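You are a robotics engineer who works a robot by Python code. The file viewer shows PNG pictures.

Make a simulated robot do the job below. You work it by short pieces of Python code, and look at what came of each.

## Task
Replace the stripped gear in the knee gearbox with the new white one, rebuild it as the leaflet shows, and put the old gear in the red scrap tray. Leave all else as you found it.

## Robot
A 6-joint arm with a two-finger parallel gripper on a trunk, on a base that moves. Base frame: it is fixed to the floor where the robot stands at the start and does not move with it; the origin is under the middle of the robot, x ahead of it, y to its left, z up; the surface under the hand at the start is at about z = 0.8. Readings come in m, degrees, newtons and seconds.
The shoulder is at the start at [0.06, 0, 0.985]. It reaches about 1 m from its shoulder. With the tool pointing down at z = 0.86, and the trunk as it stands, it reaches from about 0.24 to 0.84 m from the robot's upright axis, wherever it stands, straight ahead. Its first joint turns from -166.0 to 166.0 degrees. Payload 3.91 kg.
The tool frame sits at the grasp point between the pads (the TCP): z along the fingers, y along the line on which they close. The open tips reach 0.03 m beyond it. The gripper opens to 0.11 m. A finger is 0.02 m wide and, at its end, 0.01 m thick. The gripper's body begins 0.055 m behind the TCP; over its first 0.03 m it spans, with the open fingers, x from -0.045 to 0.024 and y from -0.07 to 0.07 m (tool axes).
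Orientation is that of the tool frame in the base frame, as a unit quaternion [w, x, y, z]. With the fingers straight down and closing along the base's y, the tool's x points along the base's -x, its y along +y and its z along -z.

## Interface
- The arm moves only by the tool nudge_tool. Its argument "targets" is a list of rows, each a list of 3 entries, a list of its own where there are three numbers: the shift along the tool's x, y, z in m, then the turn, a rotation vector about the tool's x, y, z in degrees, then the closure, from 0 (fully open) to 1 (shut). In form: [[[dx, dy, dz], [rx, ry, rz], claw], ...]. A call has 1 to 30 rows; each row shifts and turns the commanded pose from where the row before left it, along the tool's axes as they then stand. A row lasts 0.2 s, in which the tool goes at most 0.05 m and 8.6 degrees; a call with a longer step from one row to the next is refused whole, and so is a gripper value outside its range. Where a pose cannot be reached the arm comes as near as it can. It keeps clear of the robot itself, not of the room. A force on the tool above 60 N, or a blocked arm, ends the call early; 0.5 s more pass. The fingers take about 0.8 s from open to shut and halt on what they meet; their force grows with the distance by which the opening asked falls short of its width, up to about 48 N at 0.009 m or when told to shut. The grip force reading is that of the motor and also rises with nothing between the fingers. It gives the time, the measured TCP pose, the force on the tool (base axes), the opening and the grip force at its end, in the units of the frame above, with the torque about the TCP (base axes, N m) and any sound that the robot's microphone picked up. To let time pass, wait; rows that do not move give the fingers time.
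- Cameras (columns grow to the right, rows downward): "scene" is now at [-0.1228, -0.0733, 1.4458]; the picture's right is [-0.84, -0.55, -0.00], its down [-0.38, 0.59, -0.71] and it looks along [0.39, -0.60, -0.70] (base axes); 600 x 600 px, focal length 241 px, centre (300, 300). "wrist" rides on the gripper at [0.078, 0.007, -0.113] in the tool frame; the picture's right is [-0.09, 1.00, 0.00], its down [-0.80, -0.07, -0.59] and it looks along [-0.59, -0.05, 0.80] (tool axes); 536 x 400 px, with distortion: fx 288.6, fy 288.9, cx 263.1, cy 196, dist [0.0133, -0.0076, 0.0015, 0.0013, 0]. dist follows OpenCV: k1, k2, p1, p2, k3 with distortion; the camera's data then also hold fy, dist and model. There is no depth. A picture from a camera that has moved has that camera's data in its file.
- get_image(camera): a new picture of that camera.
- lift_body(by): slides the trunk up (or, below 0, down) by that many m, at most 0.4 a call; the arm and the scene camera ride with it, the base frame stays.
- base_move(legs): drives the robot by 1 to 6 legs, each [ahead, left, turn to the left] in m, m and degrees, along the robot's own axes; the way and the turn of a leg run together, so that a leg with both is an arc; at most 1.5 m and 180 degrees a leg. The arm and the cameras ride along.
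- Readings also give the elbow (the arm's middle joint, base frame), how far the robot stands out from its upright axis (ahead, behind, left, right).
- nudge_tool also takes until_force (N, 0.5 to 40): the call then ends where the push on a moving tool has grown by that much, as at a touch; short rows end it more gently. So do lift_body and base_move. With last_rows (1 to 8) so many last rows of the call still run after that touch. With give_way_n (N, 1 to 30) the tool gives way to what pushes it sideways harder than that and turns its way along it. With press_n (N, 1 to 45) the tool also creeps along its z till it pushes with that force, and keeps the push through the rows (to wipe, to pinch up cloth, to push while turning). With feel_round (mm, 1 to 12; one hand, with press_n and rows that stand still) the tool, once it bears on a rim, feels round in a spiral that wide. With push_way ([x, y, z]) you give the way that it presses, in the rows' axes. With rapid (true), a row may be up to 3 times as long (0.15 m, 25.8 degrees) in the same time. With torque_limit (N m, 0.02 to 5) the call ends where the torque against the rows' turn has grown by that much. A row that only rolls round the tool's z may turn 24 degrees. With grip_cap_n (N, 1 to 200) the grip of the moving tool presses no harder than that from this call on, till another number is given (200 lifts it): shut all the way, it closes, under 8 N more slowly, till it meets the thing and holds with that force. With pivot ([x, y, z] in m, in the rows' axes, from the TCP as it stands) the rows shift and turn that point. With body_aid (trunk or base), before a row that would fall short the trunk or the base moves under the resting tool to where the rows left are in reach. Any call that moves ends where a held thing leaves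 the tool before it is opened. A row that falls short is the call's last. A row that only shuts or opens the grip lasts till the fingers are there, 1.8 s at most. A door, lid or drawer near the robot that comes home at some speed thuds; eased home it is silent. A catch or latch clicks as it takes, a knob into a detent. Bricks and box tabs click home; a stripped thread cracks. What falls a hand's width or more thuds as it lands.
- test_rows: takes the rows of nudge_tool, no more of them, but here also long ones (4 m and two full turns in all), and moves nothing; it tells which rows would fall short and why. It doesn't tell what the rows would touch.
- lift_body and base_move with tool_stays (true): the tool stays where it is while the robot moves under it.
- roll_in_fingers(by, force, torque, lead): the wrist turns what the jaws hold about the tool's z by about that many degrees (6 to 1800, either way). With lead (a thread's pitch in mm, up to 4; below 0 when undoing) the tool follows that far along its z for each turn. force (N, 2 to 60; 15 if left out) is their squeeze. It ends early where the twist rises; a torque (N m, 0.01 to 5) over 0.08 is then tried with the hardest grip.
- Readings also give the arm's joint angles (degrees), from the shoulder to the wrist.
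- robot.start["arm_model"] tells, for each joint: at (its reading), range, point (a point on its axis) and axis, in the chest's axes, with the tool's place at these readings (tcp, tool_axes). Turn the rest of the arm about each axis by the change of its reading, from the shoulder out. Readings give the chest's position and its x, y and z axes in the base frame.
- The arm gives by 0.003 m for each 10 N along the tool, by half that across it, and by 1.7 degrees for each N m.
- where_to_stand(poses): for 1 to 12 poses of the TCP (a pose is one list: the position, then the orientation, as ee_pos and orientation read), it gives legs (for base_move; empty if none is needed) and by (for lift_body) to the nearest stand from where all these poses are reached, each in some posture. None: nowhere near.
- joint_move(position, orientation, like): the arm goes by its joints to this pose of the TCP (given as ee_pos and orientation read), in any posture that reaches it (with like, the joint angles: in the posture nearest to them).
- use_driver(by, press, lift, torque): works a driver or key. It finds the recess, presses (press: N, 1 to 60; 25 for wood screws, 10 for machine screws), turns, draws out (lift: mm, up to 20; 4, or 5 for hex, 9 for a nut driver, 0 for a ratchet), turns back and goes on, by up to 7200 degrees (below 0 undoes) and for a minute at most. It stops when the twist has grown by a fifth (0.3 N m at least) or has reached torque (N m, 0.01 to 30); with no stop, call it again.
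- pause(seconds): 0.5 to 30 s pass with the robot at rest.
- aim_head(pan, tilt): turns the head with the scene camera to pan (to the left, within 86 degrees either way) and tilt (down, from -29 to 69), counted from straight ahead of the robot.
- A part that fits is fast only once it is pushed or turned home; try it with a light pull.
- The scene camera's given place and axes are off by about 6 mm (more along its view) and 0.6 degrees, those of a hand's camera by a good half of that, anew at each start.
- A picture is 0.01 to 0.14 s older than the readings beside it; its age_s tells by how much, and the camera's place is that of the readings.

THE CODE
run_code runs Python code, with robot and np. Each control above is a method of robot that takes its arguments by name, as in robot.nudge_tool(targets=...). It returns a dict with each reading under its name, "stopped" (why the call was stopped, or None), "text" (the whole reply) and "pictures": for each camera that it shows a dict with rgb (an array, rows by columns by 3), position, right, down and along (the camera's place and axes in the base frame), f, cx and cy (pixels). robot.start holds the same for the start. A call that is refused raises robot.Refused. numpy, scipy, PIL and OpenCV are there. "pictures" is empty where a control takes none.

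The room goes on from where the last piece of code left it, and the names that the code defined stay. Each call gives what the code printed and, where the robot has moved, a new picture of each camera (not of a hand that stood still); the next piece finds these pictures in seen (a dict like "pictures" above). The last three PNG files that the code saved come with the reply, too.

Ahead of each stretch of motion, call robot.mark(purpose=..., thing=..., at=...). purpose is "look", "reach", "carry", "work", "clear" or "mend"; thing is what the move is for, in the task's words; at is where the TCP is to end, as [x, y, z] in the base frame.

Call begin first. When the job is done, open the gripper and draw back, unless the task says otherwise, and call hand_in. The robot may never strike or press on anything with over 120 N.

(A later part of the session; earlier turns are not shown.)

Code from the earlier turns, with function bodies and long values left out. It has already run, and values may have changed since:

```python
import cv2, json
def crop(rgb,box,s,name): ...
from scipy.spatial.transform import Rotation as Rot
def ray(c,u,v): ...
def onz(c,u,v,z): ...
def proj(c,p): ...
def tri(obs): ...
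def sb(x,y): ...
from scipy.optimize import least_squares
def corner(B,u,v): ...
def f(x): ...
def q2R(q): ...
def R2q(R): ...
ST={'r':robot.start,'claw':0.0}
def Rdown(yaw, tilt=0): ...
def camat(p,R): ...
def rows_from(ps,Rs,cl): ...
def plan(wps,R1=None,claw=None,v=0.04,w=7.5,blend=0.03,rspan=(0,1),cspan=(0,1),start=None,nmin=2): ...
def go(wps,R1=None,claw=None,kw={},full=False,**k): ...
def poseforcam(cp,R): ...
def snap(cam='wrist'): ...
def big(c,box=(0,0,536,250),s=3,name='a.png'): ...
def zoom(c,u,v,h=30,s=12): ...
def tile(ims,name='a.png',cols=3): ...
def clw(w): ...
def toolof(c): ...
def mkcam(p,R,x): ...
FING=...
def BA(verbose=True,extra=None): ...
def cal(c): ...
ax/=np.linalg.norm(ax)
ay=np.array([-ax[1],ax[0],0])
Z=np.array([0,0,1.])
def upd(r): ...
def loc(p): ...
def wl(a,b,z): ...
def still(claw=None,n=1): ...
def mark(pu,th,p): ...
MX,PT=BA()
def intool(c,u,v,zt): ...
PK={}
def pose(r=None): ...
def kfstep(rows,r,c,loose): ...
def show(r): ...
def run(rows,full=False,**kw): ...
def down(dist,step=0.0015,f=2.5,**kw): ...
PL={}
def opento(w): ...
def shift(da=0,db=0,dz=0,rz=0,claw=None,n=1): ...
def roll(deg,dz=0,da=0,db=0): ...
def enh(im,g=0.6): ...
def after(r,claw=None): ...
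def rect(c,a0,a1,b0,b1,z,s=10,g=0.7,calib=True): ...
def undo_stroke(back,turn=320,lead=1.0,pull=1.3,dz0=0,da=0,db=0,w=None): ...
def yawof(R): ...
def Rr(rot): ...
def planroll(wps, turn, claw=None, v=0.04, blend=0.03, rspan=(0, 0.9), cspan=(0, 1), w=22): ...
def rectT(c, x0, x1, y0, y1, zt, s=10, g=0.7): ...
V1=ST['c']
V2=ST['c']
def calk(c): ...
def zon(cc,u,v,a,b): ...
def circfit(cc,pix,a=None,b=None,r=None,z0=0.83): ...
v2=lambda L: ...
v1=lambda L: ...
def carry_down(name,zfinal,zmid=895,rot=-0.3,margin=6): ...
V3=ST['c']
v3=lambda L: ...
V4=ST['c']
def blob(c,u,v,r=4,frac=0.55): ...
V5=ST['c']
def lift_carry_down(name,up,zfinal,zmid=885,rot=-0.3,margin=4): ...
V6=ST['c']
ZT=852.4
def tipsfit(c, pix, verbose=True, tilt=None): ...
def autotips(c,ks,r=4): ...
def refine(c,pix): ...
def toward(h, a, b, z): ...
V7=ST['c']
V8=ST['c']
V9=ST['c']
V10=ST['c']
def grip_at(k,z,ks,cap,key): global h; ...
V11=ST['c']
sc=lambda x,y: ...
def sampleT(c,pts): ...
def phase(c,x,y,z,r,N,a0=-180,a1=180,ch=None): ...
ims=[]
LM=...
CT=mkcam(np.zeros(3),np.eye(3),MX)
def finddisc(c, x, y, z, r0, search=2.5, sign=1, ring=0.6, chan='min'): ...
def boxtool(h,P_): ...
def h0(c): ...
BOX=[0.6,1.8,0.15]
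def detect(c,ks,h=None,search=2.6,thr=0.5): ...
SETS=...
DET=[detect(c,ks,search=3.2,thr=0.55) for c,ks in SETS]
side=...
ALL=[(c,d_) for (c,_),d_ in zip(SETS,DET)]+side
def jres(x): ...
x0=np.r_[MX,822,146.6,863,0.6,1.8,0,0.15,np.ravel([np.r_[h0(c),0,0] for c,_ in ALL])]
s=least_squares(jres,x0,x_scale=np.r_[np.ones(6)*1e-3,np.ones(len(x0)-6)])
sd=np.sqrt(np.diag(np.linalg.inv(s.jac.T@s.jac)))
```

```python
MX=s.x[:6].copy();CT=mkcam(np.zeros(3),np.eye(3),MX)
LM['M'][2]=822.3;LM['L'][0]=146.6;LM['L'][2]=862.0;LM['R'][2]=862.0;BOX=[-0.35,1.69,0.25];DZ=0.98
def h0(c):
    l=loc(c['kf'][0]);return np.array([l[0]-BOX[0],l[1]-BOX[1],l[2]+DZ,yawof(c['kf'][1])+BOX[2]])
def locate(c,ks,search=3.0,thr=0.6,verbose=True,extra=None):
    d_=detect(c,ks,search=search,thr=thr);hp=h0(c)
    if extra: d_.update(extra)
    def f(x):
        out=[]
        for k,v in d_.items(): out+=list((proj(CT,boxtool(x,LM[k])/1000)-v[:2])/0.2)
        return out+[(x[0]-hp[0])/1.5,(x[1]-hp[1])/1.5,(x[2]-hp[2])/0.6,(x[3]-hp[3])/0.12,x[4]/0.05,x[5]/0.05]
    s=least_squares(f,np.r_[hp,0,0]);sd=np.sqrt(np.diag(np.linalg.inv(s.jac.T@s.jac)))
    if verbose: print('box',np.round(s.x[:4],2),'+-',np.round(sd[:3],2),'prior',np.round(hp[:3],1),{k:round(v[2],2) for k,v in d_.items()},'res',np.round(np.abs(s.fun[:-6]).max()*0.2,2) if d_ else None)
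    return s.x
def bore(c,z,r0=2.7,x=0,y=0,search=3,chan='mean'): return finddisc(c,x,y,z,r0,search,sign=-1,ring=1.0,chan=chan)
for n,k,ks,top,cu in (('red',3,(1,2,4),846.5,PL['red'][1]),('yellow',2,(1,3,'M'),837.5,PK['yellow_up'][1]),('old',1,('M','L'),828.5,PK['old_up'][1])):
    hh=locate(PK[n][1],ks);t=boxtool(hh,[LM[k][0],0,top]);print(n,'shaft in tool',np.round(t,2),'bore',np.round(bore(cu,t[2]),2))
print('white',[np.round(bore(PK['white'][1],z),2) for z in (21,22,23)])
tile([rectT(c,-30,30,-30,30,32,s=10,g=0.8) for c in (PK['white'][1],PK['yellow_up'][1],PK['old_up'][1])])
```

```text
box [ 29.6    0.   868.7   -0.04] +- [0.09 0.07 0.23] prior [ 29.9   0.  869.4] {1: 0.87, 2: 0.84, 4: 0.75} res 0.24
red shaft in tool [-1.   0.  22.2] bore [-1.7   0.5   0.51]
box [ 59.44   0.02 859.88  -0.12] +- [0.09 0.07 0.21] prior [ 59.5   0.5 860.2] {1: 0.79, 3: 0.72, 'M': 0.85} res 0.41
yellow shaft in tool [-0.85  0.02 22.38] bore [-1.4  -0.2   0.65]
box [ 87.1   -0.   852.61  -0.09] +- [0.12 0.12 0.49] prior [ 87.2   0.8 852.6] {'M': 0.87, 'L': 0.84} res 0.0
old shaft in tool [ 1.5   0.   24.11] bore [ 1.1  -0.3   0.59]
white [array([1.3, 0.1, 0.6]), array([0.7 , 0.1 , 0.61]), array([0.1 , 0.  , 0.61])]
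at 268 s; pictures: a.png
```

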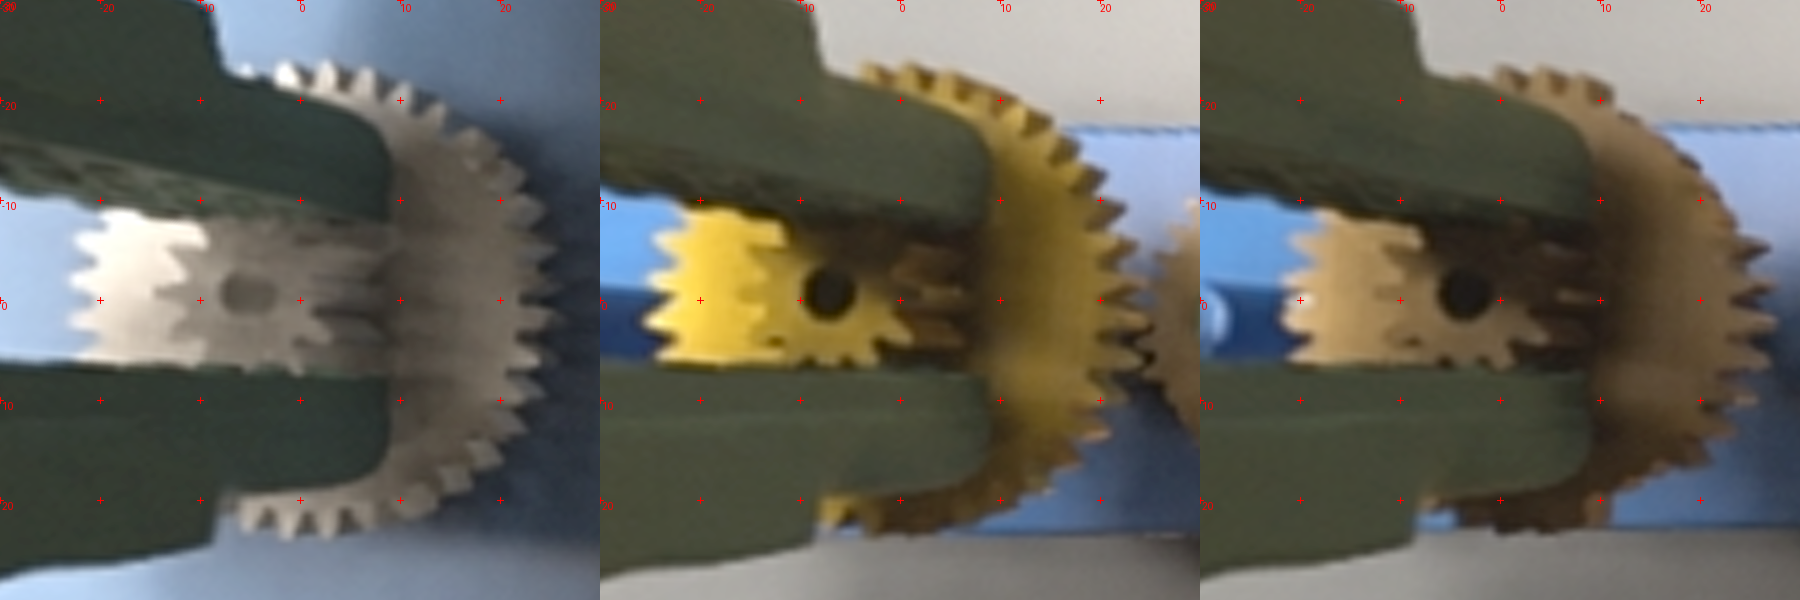

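```python
def boxw(a,b,z): return wl(a+BOX[0],b+BOX[1],z-DZ)
def arrive(wps,R1,tail=(5,3,1.5),claw=None,**k):
    # flowing path that ends with a few short downward rows
    pe=np.array(wps[-1]);pre=pe+Z*sum(tail)/1000
    rows=plan(list(wps[:-1])+[pre],R1,claw,**k);c=rows[-1][2]
    return rows+[[[0,0,t/1000],[0,0,0],c] for t in tail]
RB=-0.25
mark('carry','new white gear',boxw(87.6,0,851))
l=loc(pose()[0])
r=run(arrive([wl(l[0],l[1],885),wl(170,50,922),boxw(87.6,0,922),boxw(87.6,0,895)],Rr(RB),blend=0.03,v=0.04,rspan=(0.1,0.8)))
c=ST['c'];h=locate(c,(3,'M','L'))
print([np.round(bore(c,z),2) for z in (21,22)],'wheel',phase(c,1,0,31.5,22.5,36,150,210),phase(c,1,0,31.5,22.5,36,-30,30))
t=boxtool(h,[118.6,0,820.5]);print('motor',t,phase(c,t[0],t[1],t[2],7.8,12))
tile([enh(zoom(c,258,130,100,4),0.8),rectT(c,-30,30,-30,30,31.5,s=12,g=0.8)])
```

```text
t 271.4 est [ 86.6   2.2 894. ] meas [ 86.    2.7 894. ] rot [-0.07  0.01 -0.19] F [-0.6 -0.1 -0.4] T [-0.01  0.01 -0.02] w 0.0135 g 19.3 stop None
box [ 86.44  -0.18 895.4    0.3 ] +- [0.09 0.08 0.26] prior [ 87.    0.5 895. ] {3: 0.76, 'M': 0.86, 'L': 0.87} res 0.3
[array([ 1.4, -0.2,  0.6]), array([ 0.9 , -0.3 ,  0.61])] wheel (np.float64(-4.78), np.float64(35.8)) (np.float64(4.76), np.float64(15.0))
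motor [32.1639 -0.3654 74.8947] (np.float64(0.59), np.float64(27.3))
at 271 s; pictures: scene, wrist, a.png
```

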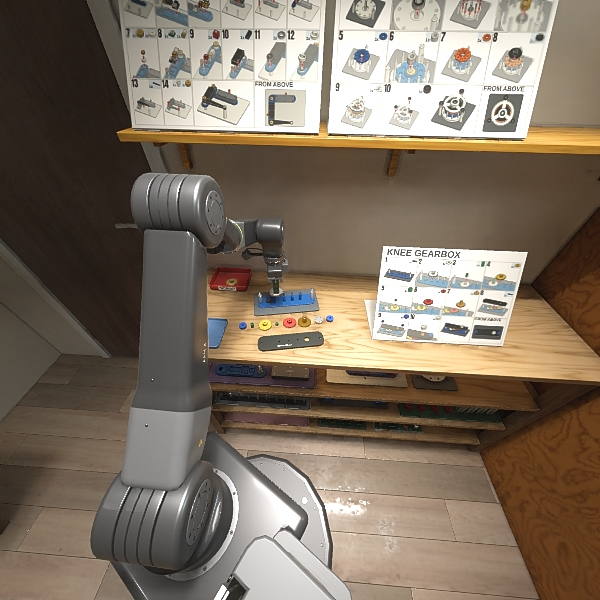

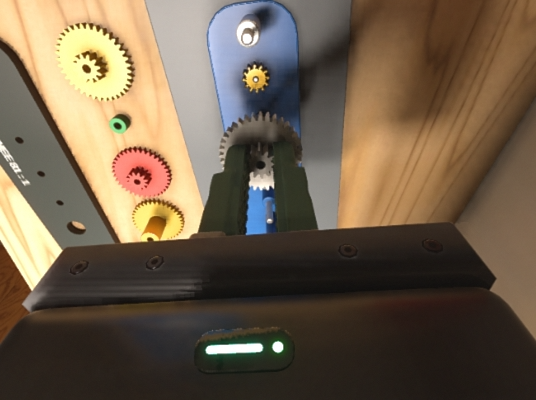

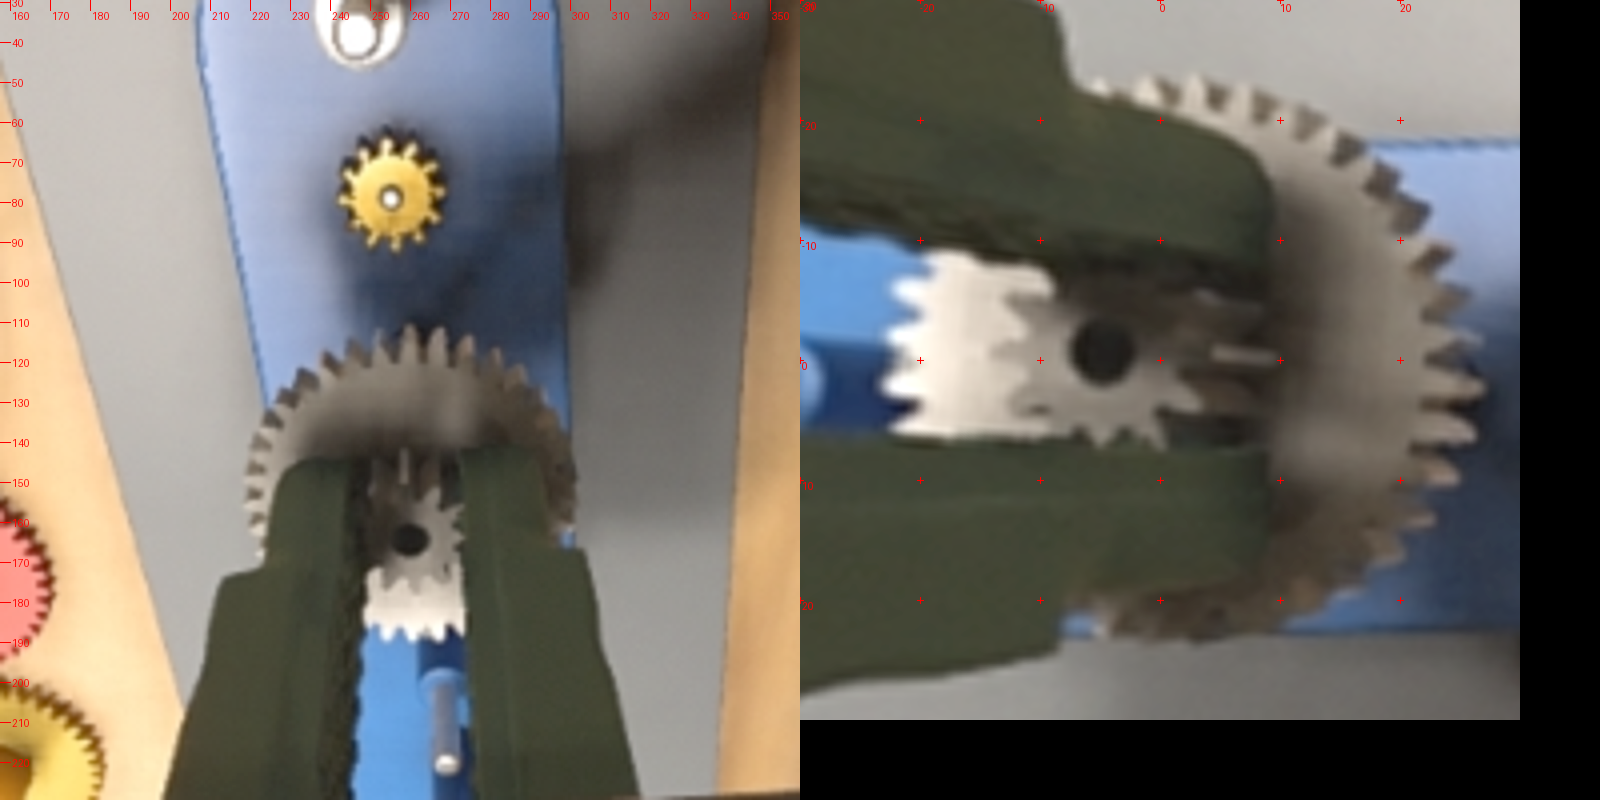

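```python
mark('work','new white gear',boxw(87.7,-0.2,851))
r=run(shift(1.1,0,-3.9,n=3)+still(n=1))
h=locate(ST['c'],(3,'M','L'))
```

```text
t 272.4 est [ 87.9   2.4 890.3] meas [ 88.2   2.6 890.8] rot [-0.12  0.04 -0.14] F [-0.1  0.1 -0.3] T [ 0.   -0.01  0.  ] w 0.0135 g 19.3 stop None
box [ 88.23  -0.52 891.53   0.31] +- [0.09 0.08 0.26] prior [ 88.2   0.7 891.3] {3: 0.73, 'M': 0.85, 'L': 0.88} res 0.23
at 272 s; pictures: scene, wrist
```

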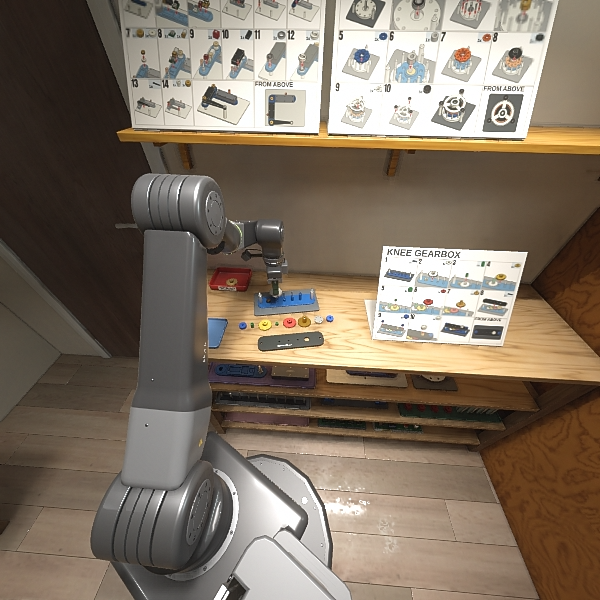

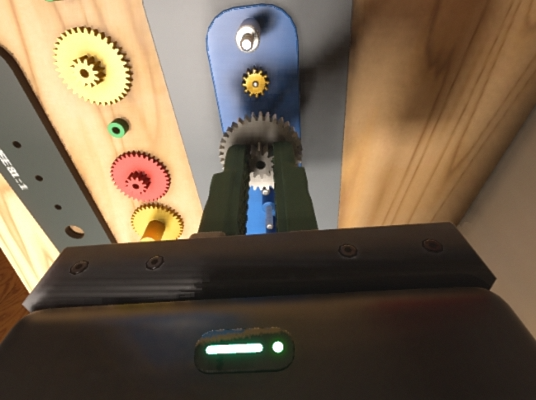

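```python
def slide(da,db,steps,f=5,**kw):
    p,R=pose();rows=[]
    for i,s_ in enumerate(steps):
        d=R.T@((ax*da+ay*db)*(i==0)-Z*s_)/1000
        rows.append([[float(x) for x in d],[0,0,0],ST['claw']])
    return run(rows,until_force=f,**kw)
r=slide(-0.45,0.3,[0.3,0.7,1,1,1,2]+[4]*6+[2]+[1.5]*8,f=5)
h=locate(ST['c'],(2,3,'M','L'))
tile([enh(zoom(ST['c'],258,130,80,5),0.8)])
```

```text
t 277.3 est [ 87.6   2.4 850.2] meas [ 87.8   2.  850.2] rot [-0.2   0.06 -0.08] F [ 0.8  0.9 -0.5] T [ 0.   -0.03 -0.03] w 0.0135 g 19.0 stop stopped in row 21: the force on the tool changed by as much as was asked; the commanded pose now lies on the row's line, as far along as the tool got
  >> stopped in row 21: the force on the tool changed by as much as was asked; the commanded pose now lies on the row's line, as far along as the tool got
box [ 87.65  -0.48 851.4    0.18] +- [0.13 0.12 0.49] prior [ 87.9   0.7 851.2] {'M': 0.86, 'L': 0.84} res 0.09
at 277 s; pictures: scene, wrist, a.png
```

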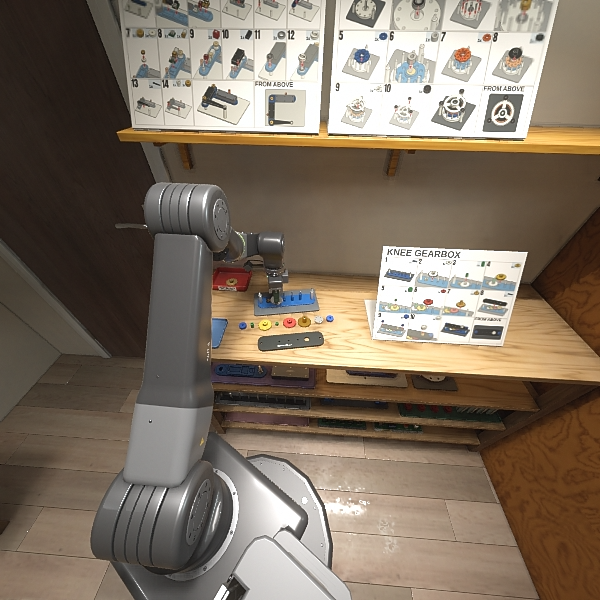

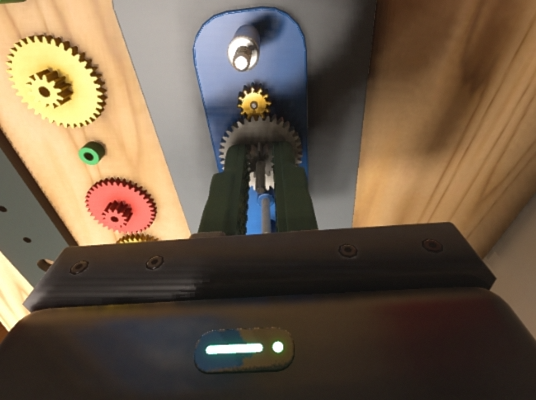

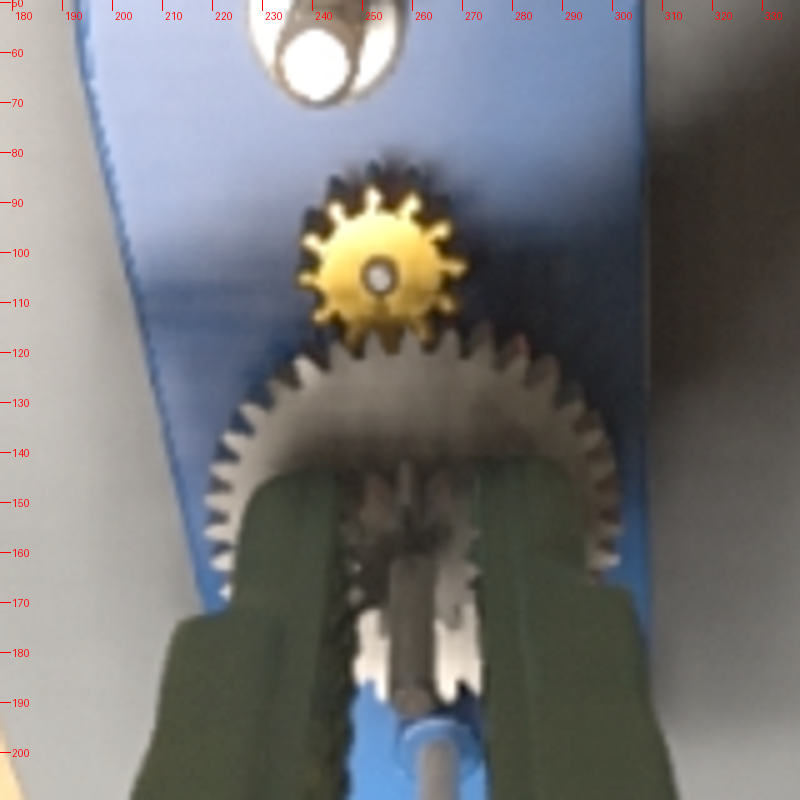

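```python
SEAT={'white':h}
def fetch(name,label,w,z=None,up=905,rot=None,a=None,b=None):
    l=loc(pose()[0]);lp=loc(PL[name][0][0]);a=lp[0] if a is None else a;b=lp[1] if b is None else b;z=lp[2] if z is None else z
    mark('reach',label,wl(a,b,z))
    return run(arrive([wl(l[0],l[1],up+5),wl(a,b,up-10),wl(a,b,z)],Rr(yawof(PL[name][0][1]) if rot is None else rot),claw=clw(w),blend=0.03,v=0.036,cspan=(0.25,0.8)))
mark('clear','new white gear',boxw(87.7,0,900))
r=run(opento(0.026));WO=ST['c']
r=fetch('long','long green sleeve',0.026)
tile([enh(zoom(WO,258,140,60,5),0.8),enh(zoom(PL['long'][1],258,150,60,5),0.7),enh(zoom(ST['c'],258,150,60,5),0.7)])
print(bore(ST['c'],15.5,r0=3.0))
```

```text
t 278.7 est [ 87.6   2.4 850.1] meas [ 87.8   2.3 850.1] rot [-0.23  0.06 -0.18] F [ 0.9 -0.4  0.3] T [-0.    0.04  0.03] w 0.0262 g 0.1 stop None
  >> mean force: [0.39, 0.15, -0.26]
t 281.3 est [176.2 108.3 832.4] meas [175.7 108.3 831.6] rot [ 0.04  0.02 -0.35] F [ 0.   0.8 -0.2] T [-0.03 -0.04  0.  ] w 0.0262 g 0.2 stop None
(np.float64(0.1), np.float64(0.2), 0.6172359585762024)
at 281 s; pictures: scene, wrist, a.png
```

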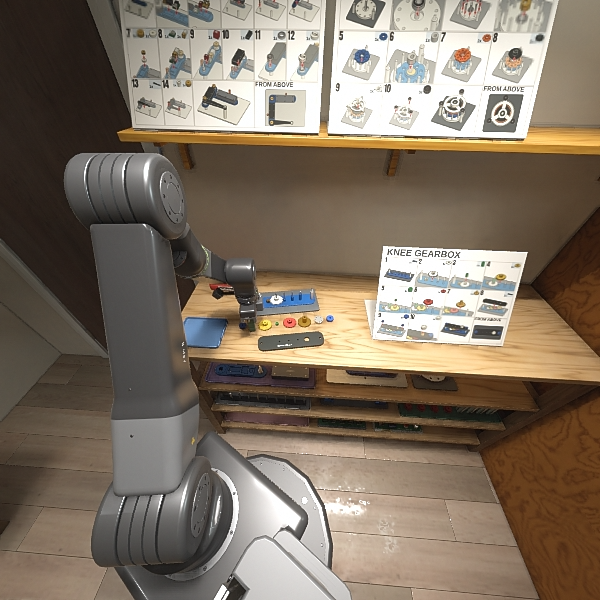

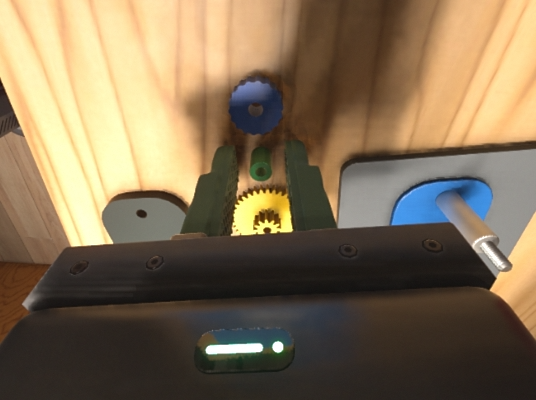

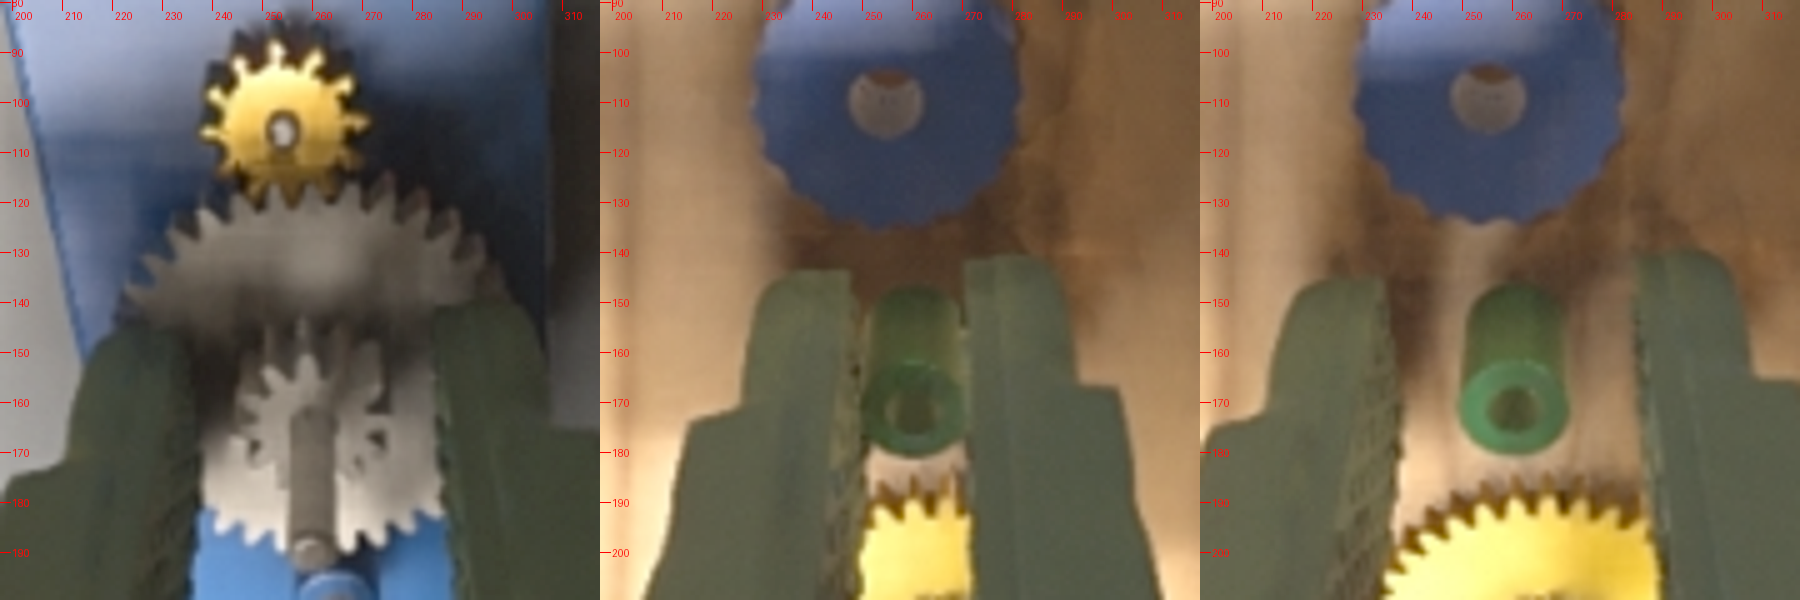

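```python
r=run(still(1.0),grip_cap_n=14);cg=ST['c']
def bring(label,a,b,z,zend,up=905,rot=RB,z1=None):
    l=loc(pose()[0]);mark('carry',label,boxw(a,b,zend))
    return run(arrive([wl(l[0],l[1],up-12),boxw(a,b,up+12),boxw(a,b,z)],Rr(rot),blend=0.03,v=0.036,tail=(4,2.5,1.2,0.5)))
r=bring('long green sleeve',88.9,-0.4,889.5,863)
c=ST['c'];h=locate(c,(2,3,'M','L'))
print('bore now',np.round(bore(c,15.5,r0=3.0),2),'at first pick',np.round(bore(PK['long_up'][1],15.5,r0=3.0),2))
tile([enh(zoom(x,258,150,45,6),0.6) for x in (PK['long_up'][1],cg,c)])
```

```text
t 283.0 est [176.1 108.3 832.2] meas [175.7 108.2 831.9] rot [ 0.02  0.04 -0.38] F [ 0.6 -0.8  2. ] T [-0.03 -0.01 -0.03] w 0.0113 g 16.9 stop None
  >> mean force: [0.16, 0.01, 0.26]
t 285.3 est [ 89.    1.5 888. ] meas [ 89.6   1.8 887.3] rot [ 0.02  0.04 -0.29] F [ 0.6 -0.4  0. ] T [-0.02  0.01 -0.03] w 0.0113 g 17.4 stop None
box [ 89.32  -0.54 888.8   -0.03] +- [0.09 0.07 0.21] prior [ 89.3  -0.2 889. ] {2: 0.82, 3: 0.76, 'M': 0.86, 'L': 0.86} res 0.21
bore now [ 1.1 -0.4  0.5] at first pick [ 0.1 -0.4  0.5]
at 285 s; pictures: scene, wrist, a.png
```

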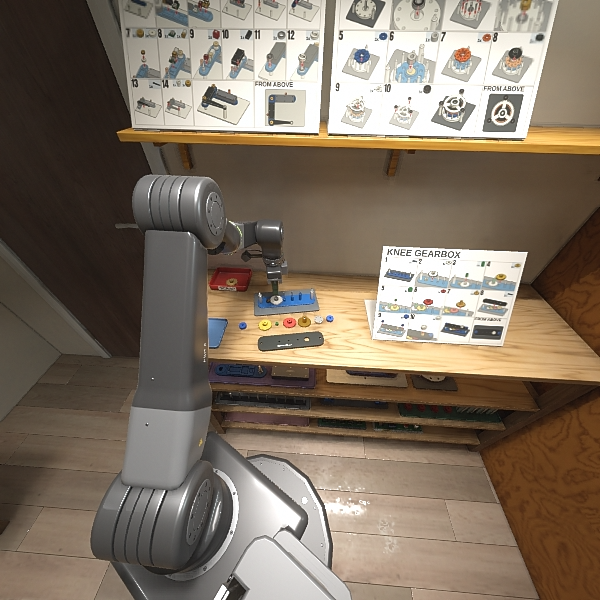

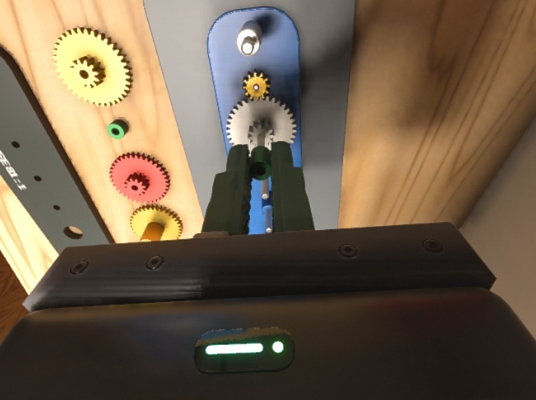

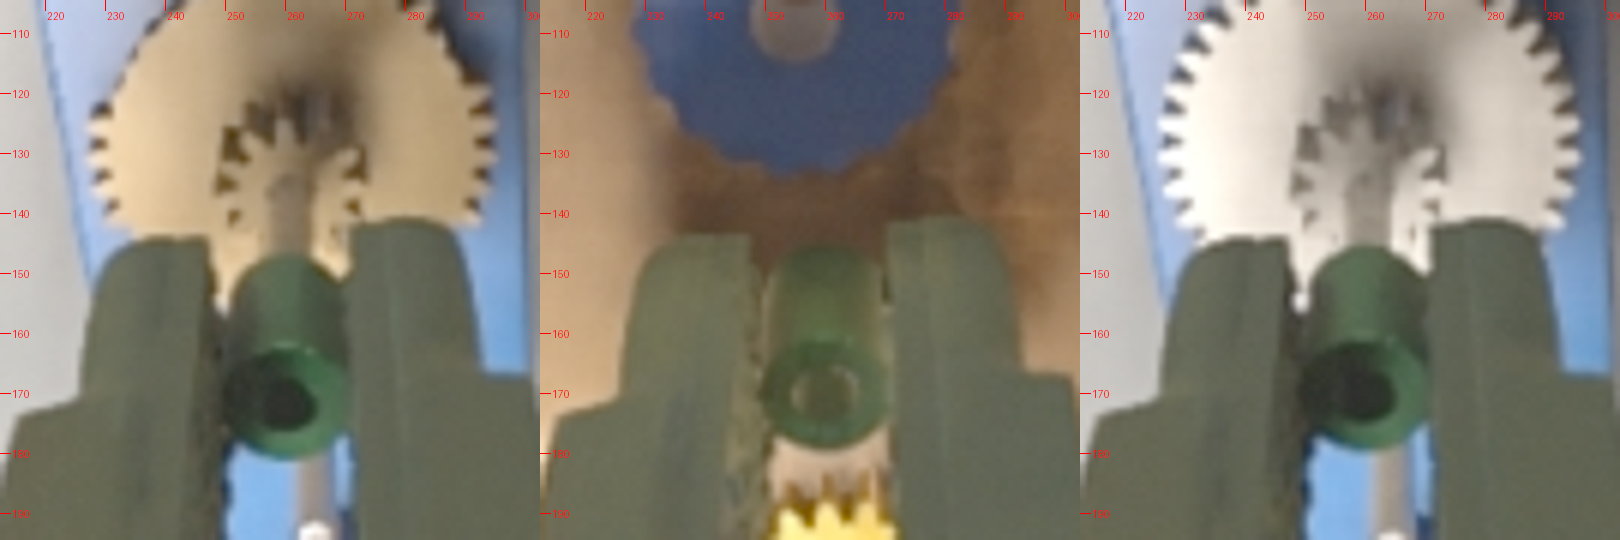

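```python
def trim(h,a,b,dz,ks,g=0.9):
    run(shift(g*(a-h[0]),g*(b-h[1]),dz,n=2)+still(n=1));return locate(ST['c'],ks)
mark('work','long green sleeve',boxw(87.3,-0.2,862.5))
h=trim(h,87.3,-0.2,-1.6,(2,3,'M','L'))
if np.hypot(h[0]-87.3,h[1]+0.2)<1.0:
    r=slide(0.8*(87.3-h[0]),0.8*(-0.2-h[1]),[0.3,0.7,1,1,1,2]+[4]*3+[2.5]+[1.5]*6,f=4)
    h=locate(ST['c'],(2,3,'M','L'))
tile([enh(zoom(ST['c'],258,140,70,5),0.7)])
```

```text
t 286.1 est [ 87.1   2.  886.4] meas [ 87.    2.3 886.3] rot [ 0.02  0.06 -0.33] F [0.6 0.5 0.9] T [ 0.01  0.03 -0.02] w 0.0113 g 16.9 stop None
box [ 87.29  -0.36 886.89  -0.06] +- [0.09 0.07 0.21] prior [ 87.5   0.3 887.4] {2: 0.81, 3: 0.76, 'M': 0.83, 'L': 0.87} res 0.29
t 287.7 est [ 87.3   2.2 885.9] meas [ 87.7   2.4 885.9] rot [ 0.03  0.08 -0.37] F [ 1.   1.5 -0.2] T [-0.02 -0.04  0.  ] w 0.0113 g 17.6 stop stopped in row 6: the force on the tool changed by as much as was asked; the commanded pose now lies on the row's line, as far along as the tool got
  >> stopped in row 6: the force on the tool changed by as much as was asked; the commanded pose now lies on the row's line, as far along as the tool got
box [ 87.63  -0.19 886.19  -0.08] +- [0.09 0.07 0.21] prior [ 87.7   0.5 886.9] {2: 0.79, 3: 0.73, 'M': 0.83, 'L': 0.87} res 0.25
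at 288 s; pictures: scene, wrist, a.png
```

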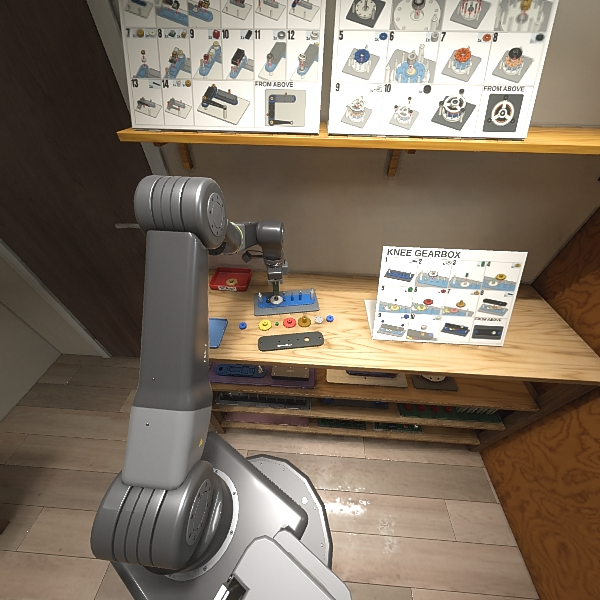

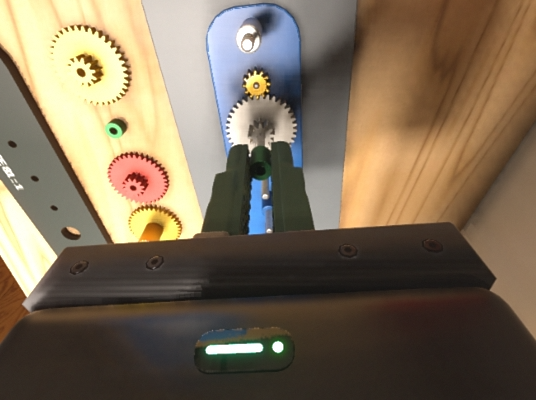

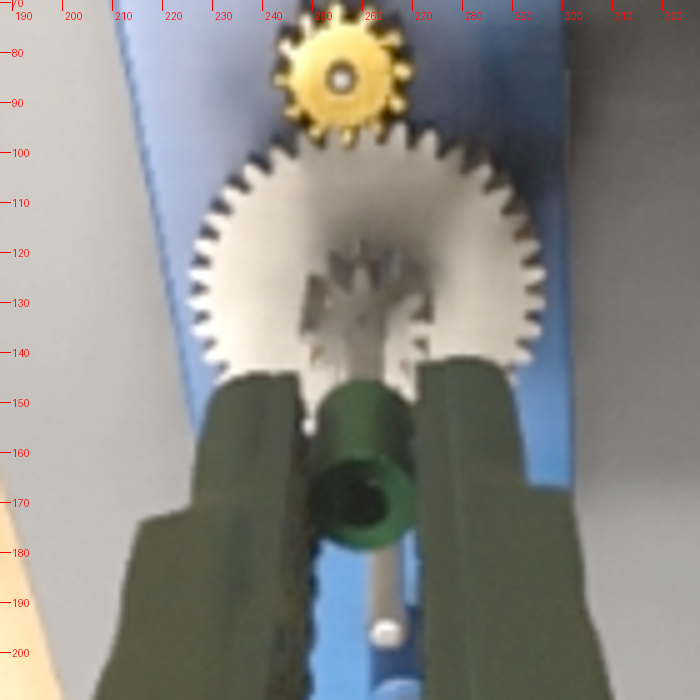

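```python
c=ST['c']
def prof(c,y,z,x0,x1,ch):
    xs=np.arange(x0,x1,0.1);v=sampleT(c,np.stack([xs,np.full(xs.size,y),np.full(xs.size,z)],1))@np.array(ch);return xs,v
def edge(c,y,z,x0,x1,ch=(1/3,1/3,1/3)):
    xs,v=prof(c,y,z,x0,x1,ch);g=np.abs(np.gradient(cv2.GaussianBlur(v[None].astype(np.float32),(0,0),2)[0]));return round(xs[g.argmax()],2)
for cc_ in (PK['long_up'][1],c):
    print('bottom near edge',edge(cc_,0,33.8,3,10),'top far',edge(cc_,0,15.3,-8,-2.5,(0,0,1)),'top near',edge(cc_,1.5,15.3,4.5,8.5,(0,1,0)))
print('shaft tip in tool',boxtool(h,LM[1]))
tile([rectT(c,-12,14,-12,12,z,s=28,g=0.55) for z in (33.8,15.3)]+[rectT(PK['long'][1],-12,14,-12,12,15.3,s=28,g=0.55),rectT(cg,-12,14,-12,12,15.3,s=28,g=0.7)],cols=2)
```

```text
bottom near edge 5.5 top far -5.9 top near 5.6
bottom near edge 6.4 top far -4.9 top near 6.4
shaft tip in tool [ 0.9667 -0.1848 33.7875]
at 288 s; pictures: a.png
```

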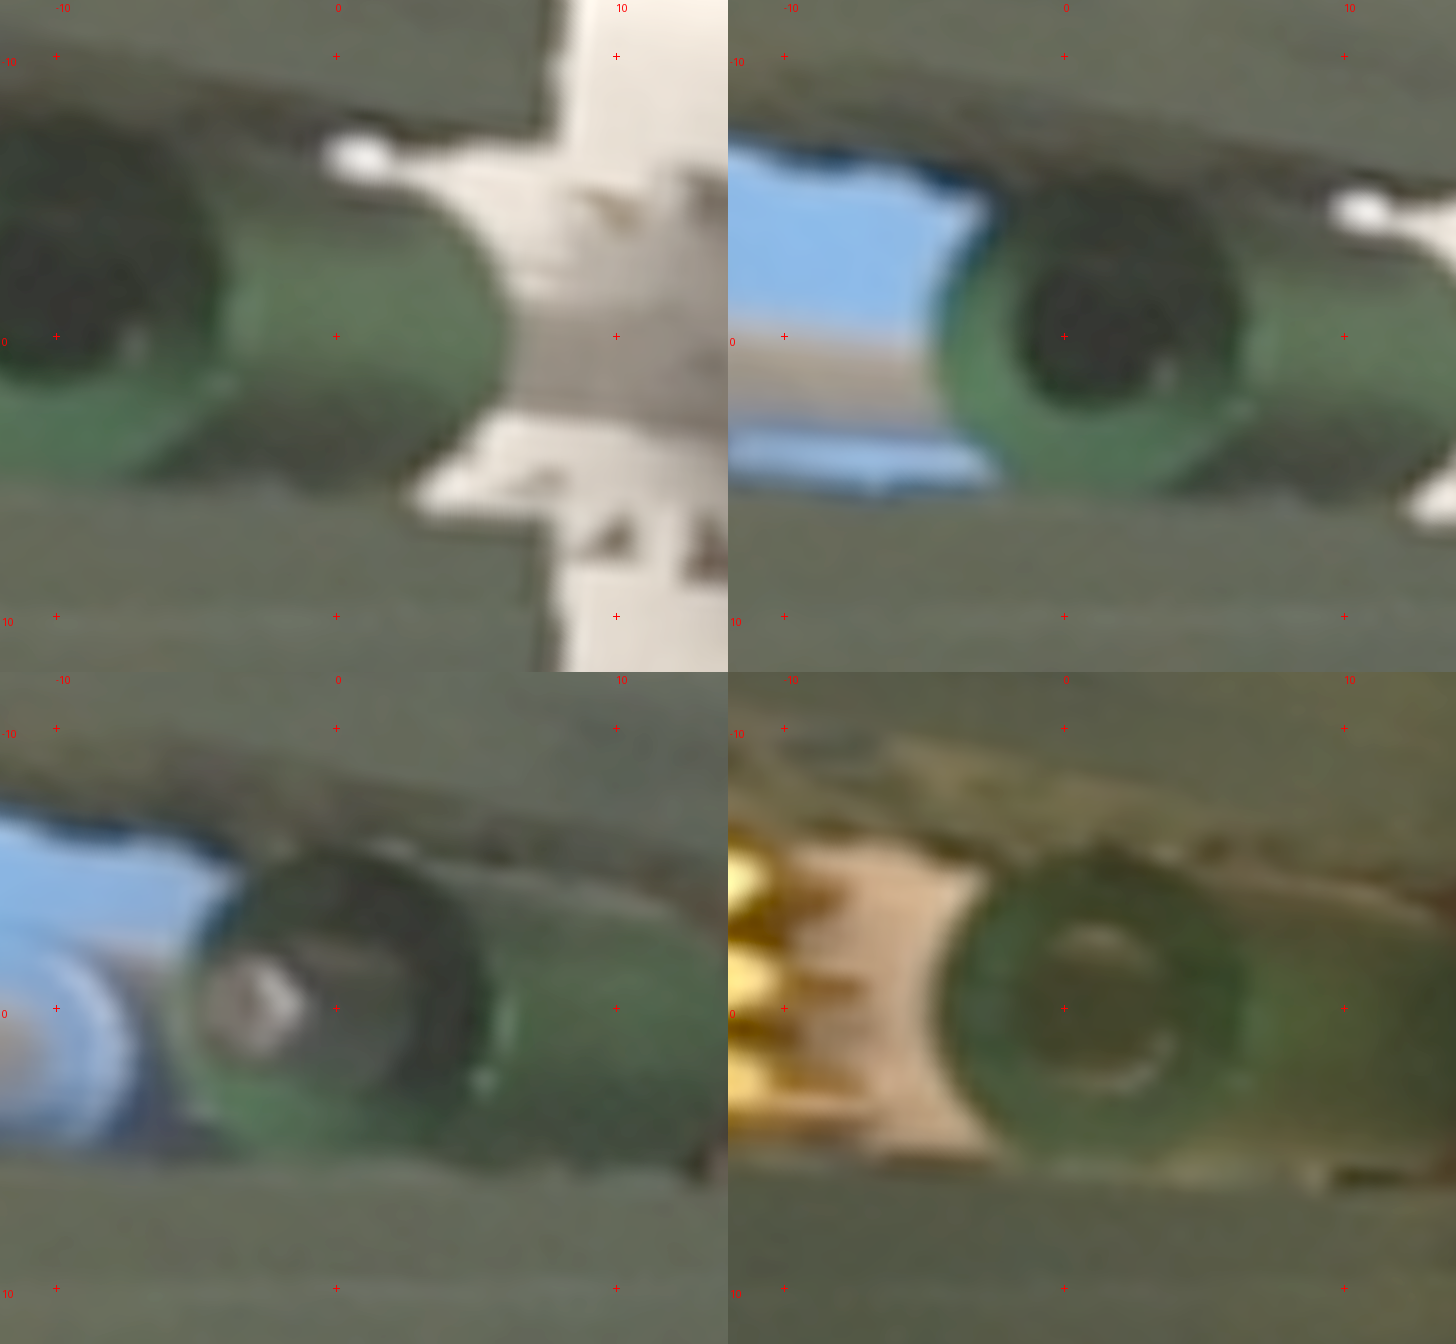

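```python
r=slide(0.35,0.0,[0,0.6,0.8,1,1,2]+[4]*3+[2.5]+[1.5]*6,f=4)
h=locate(ST['c'],(2,3,'M','L'))
tile([enh(zoom(ST['c'],258,140,70,5),0.7)])
```

```text
t 289.3 est [ 87.6   2.3 886.4] meas [ 87.4   2.4 886.4] rot [ 0.03  0.1  -0.41] F [ 0.2  0.1 -0.6] T [-0.01  0.02  0.  ] w 0.0113 g 17.8 stop stopped in row 5: the force on the tool changed by as much as was asked; the commanded pose now lies on the row's line, as far along as the tool got
  >> stopped in row 5: the force on the tool changed by as much as was asked; the commanded pose now lies on the row's line, as far along as the tool got
box [ 87.35  -0.24 886.75  -0.06] +- [0.09 0.07 0.21] prior [ 87.9   0.6 887.4] {2: 0.79, 3: 0.73, 'M': 0.84, 'L': 0.87} res 0.25
at 289 s; pictures: scene, wrist, a.png
```

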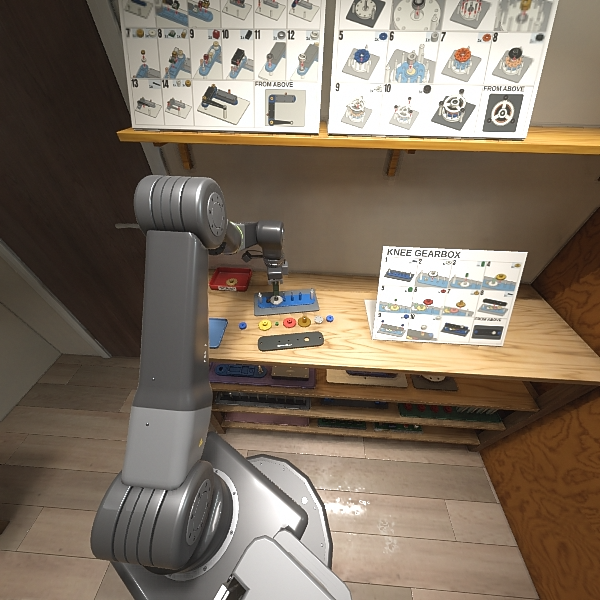

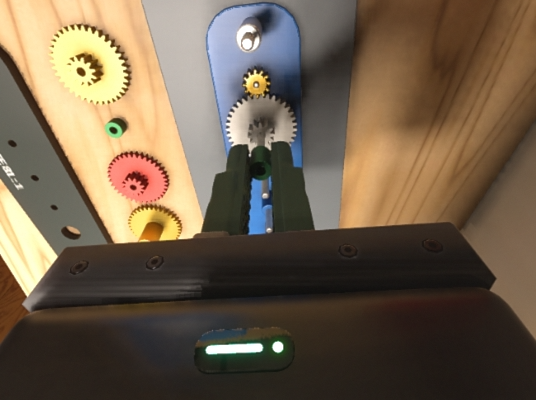

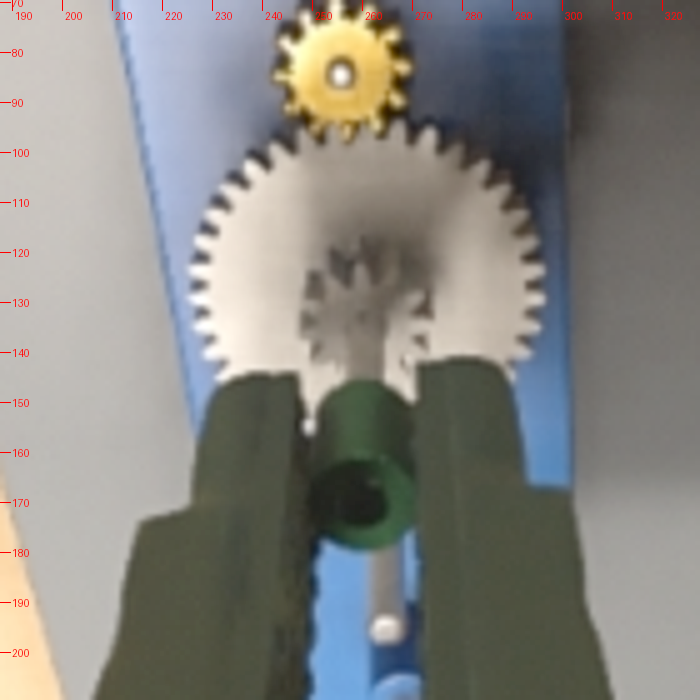

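```python
r=run(still(n=3),press_n=6,feel_round=2,grip_cap_n=24)
h=locate(ST['c'],(2,3,'M','L'))
tile([enh(zoom(ST['c'],258,140,70,5),0.7)])
```

```text
t 293.2 est [ 87.5   2.1 862.3] meas [ 87.5   2.1 862.2] rot [ 0.15  0.1  -0.4 ] F [1.1 0.2 0.8] T [ 0.   -0.01  0.01] w 0.0112 g 22.9 stop stopped in row 3: it sank and bears again, or is held from two sides; the commanded pose is now the measured one
  >> mean force: [0.46, 0.84, 2.04]
  >> the tool went since the first touch: [0.0001, 0.0001, -0.0232]
  >> stopped in row 3: it sank and bears again, or is held from two sides; the commanded pose is now the measured one
box [ 87.57  -0.35 862.88  -0.1 ] +- [0.08 0.07 0.23] prior [ 87.8   0.4 863.3] {2: 0.73, 'M': 0.85, 'L': 0.85} res 0.21
at 293 s; pictures: scene, wrist, a.png
```

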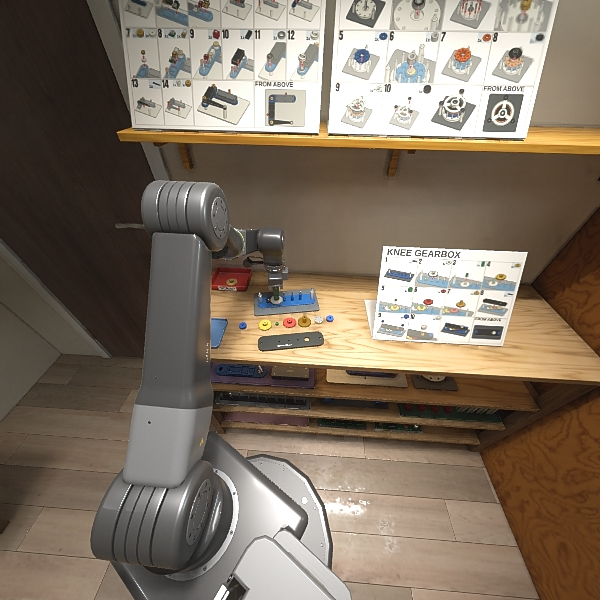

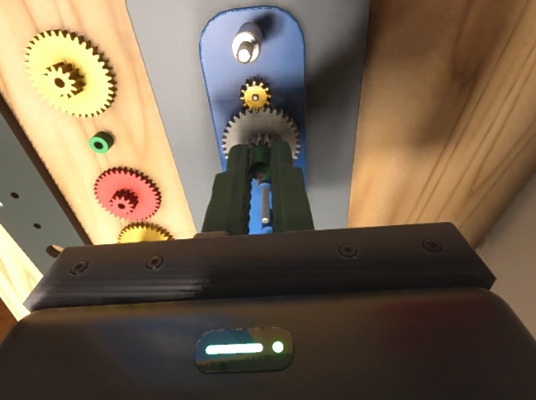

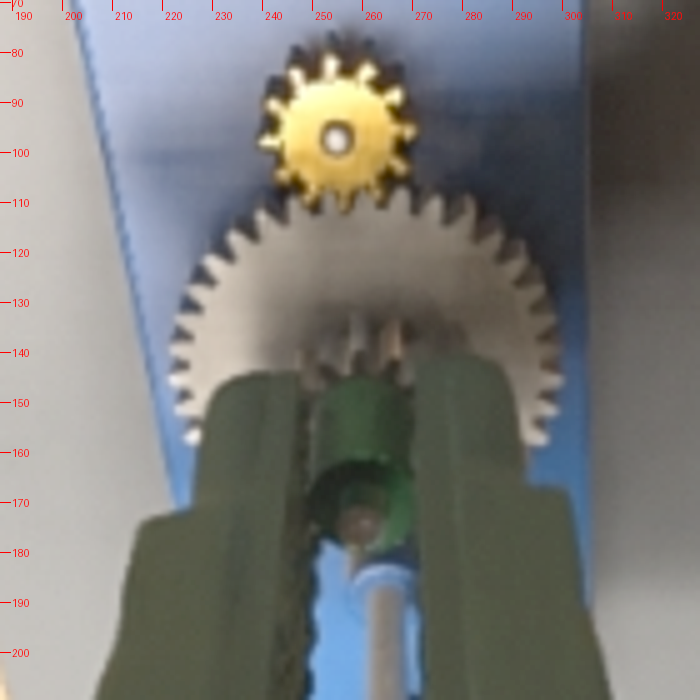

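```python
SEAT['long']=h
mark('clear','long green sleeve',boxw(87.6,0,900))
r=run(opento(0.023));LO=ST['c']
r=fetch('yellow','yellow gear',0.029,z=837.0)
c=ST['c'];bb=bore(c,22.2);print(np.round(bb,2),phase(c,bb[0],bb[1],22.2,7.6,12,-75,75),phase(c,bb[0],bb[1],32.2,22.5,36,150,210))
tile([enh(zoom(LO,258,140,60,5),0.8),enh(zoom(PL['yellow'][1],258,150,60,5),0.7),enh(zoom(ST['c'],258,150,60,5),0.7)])
```

```text
t 293.9 est [ 87.3   2.1 862.4] meas [ 87.1   2.1 862.4] rot [ 0.15  0.13 -0.39] F [-0.  -0.4 -0.4] T [-0.01 -0.01  0.02] w 0.0227 g 0.1 stop None
  >> mean force: [0.63, 0.61, -0.3]
t 296.3 est [134.3 108.3 837.2] meas [134.6 108.  837.3] rot [-0.13  0.01 -0.13] F [-0.7  0.4  0.1] T [ 0.02 -0.01 -0.01] w 0.0289 g 0.0 stop None
[-1.2   0.6   0.78] (np.float64(-0.98), np.float64(12.6)) (np.float64(-3.8), np.float64(6.4))
at 296 s; pictures: scene, wrist, a.png
```

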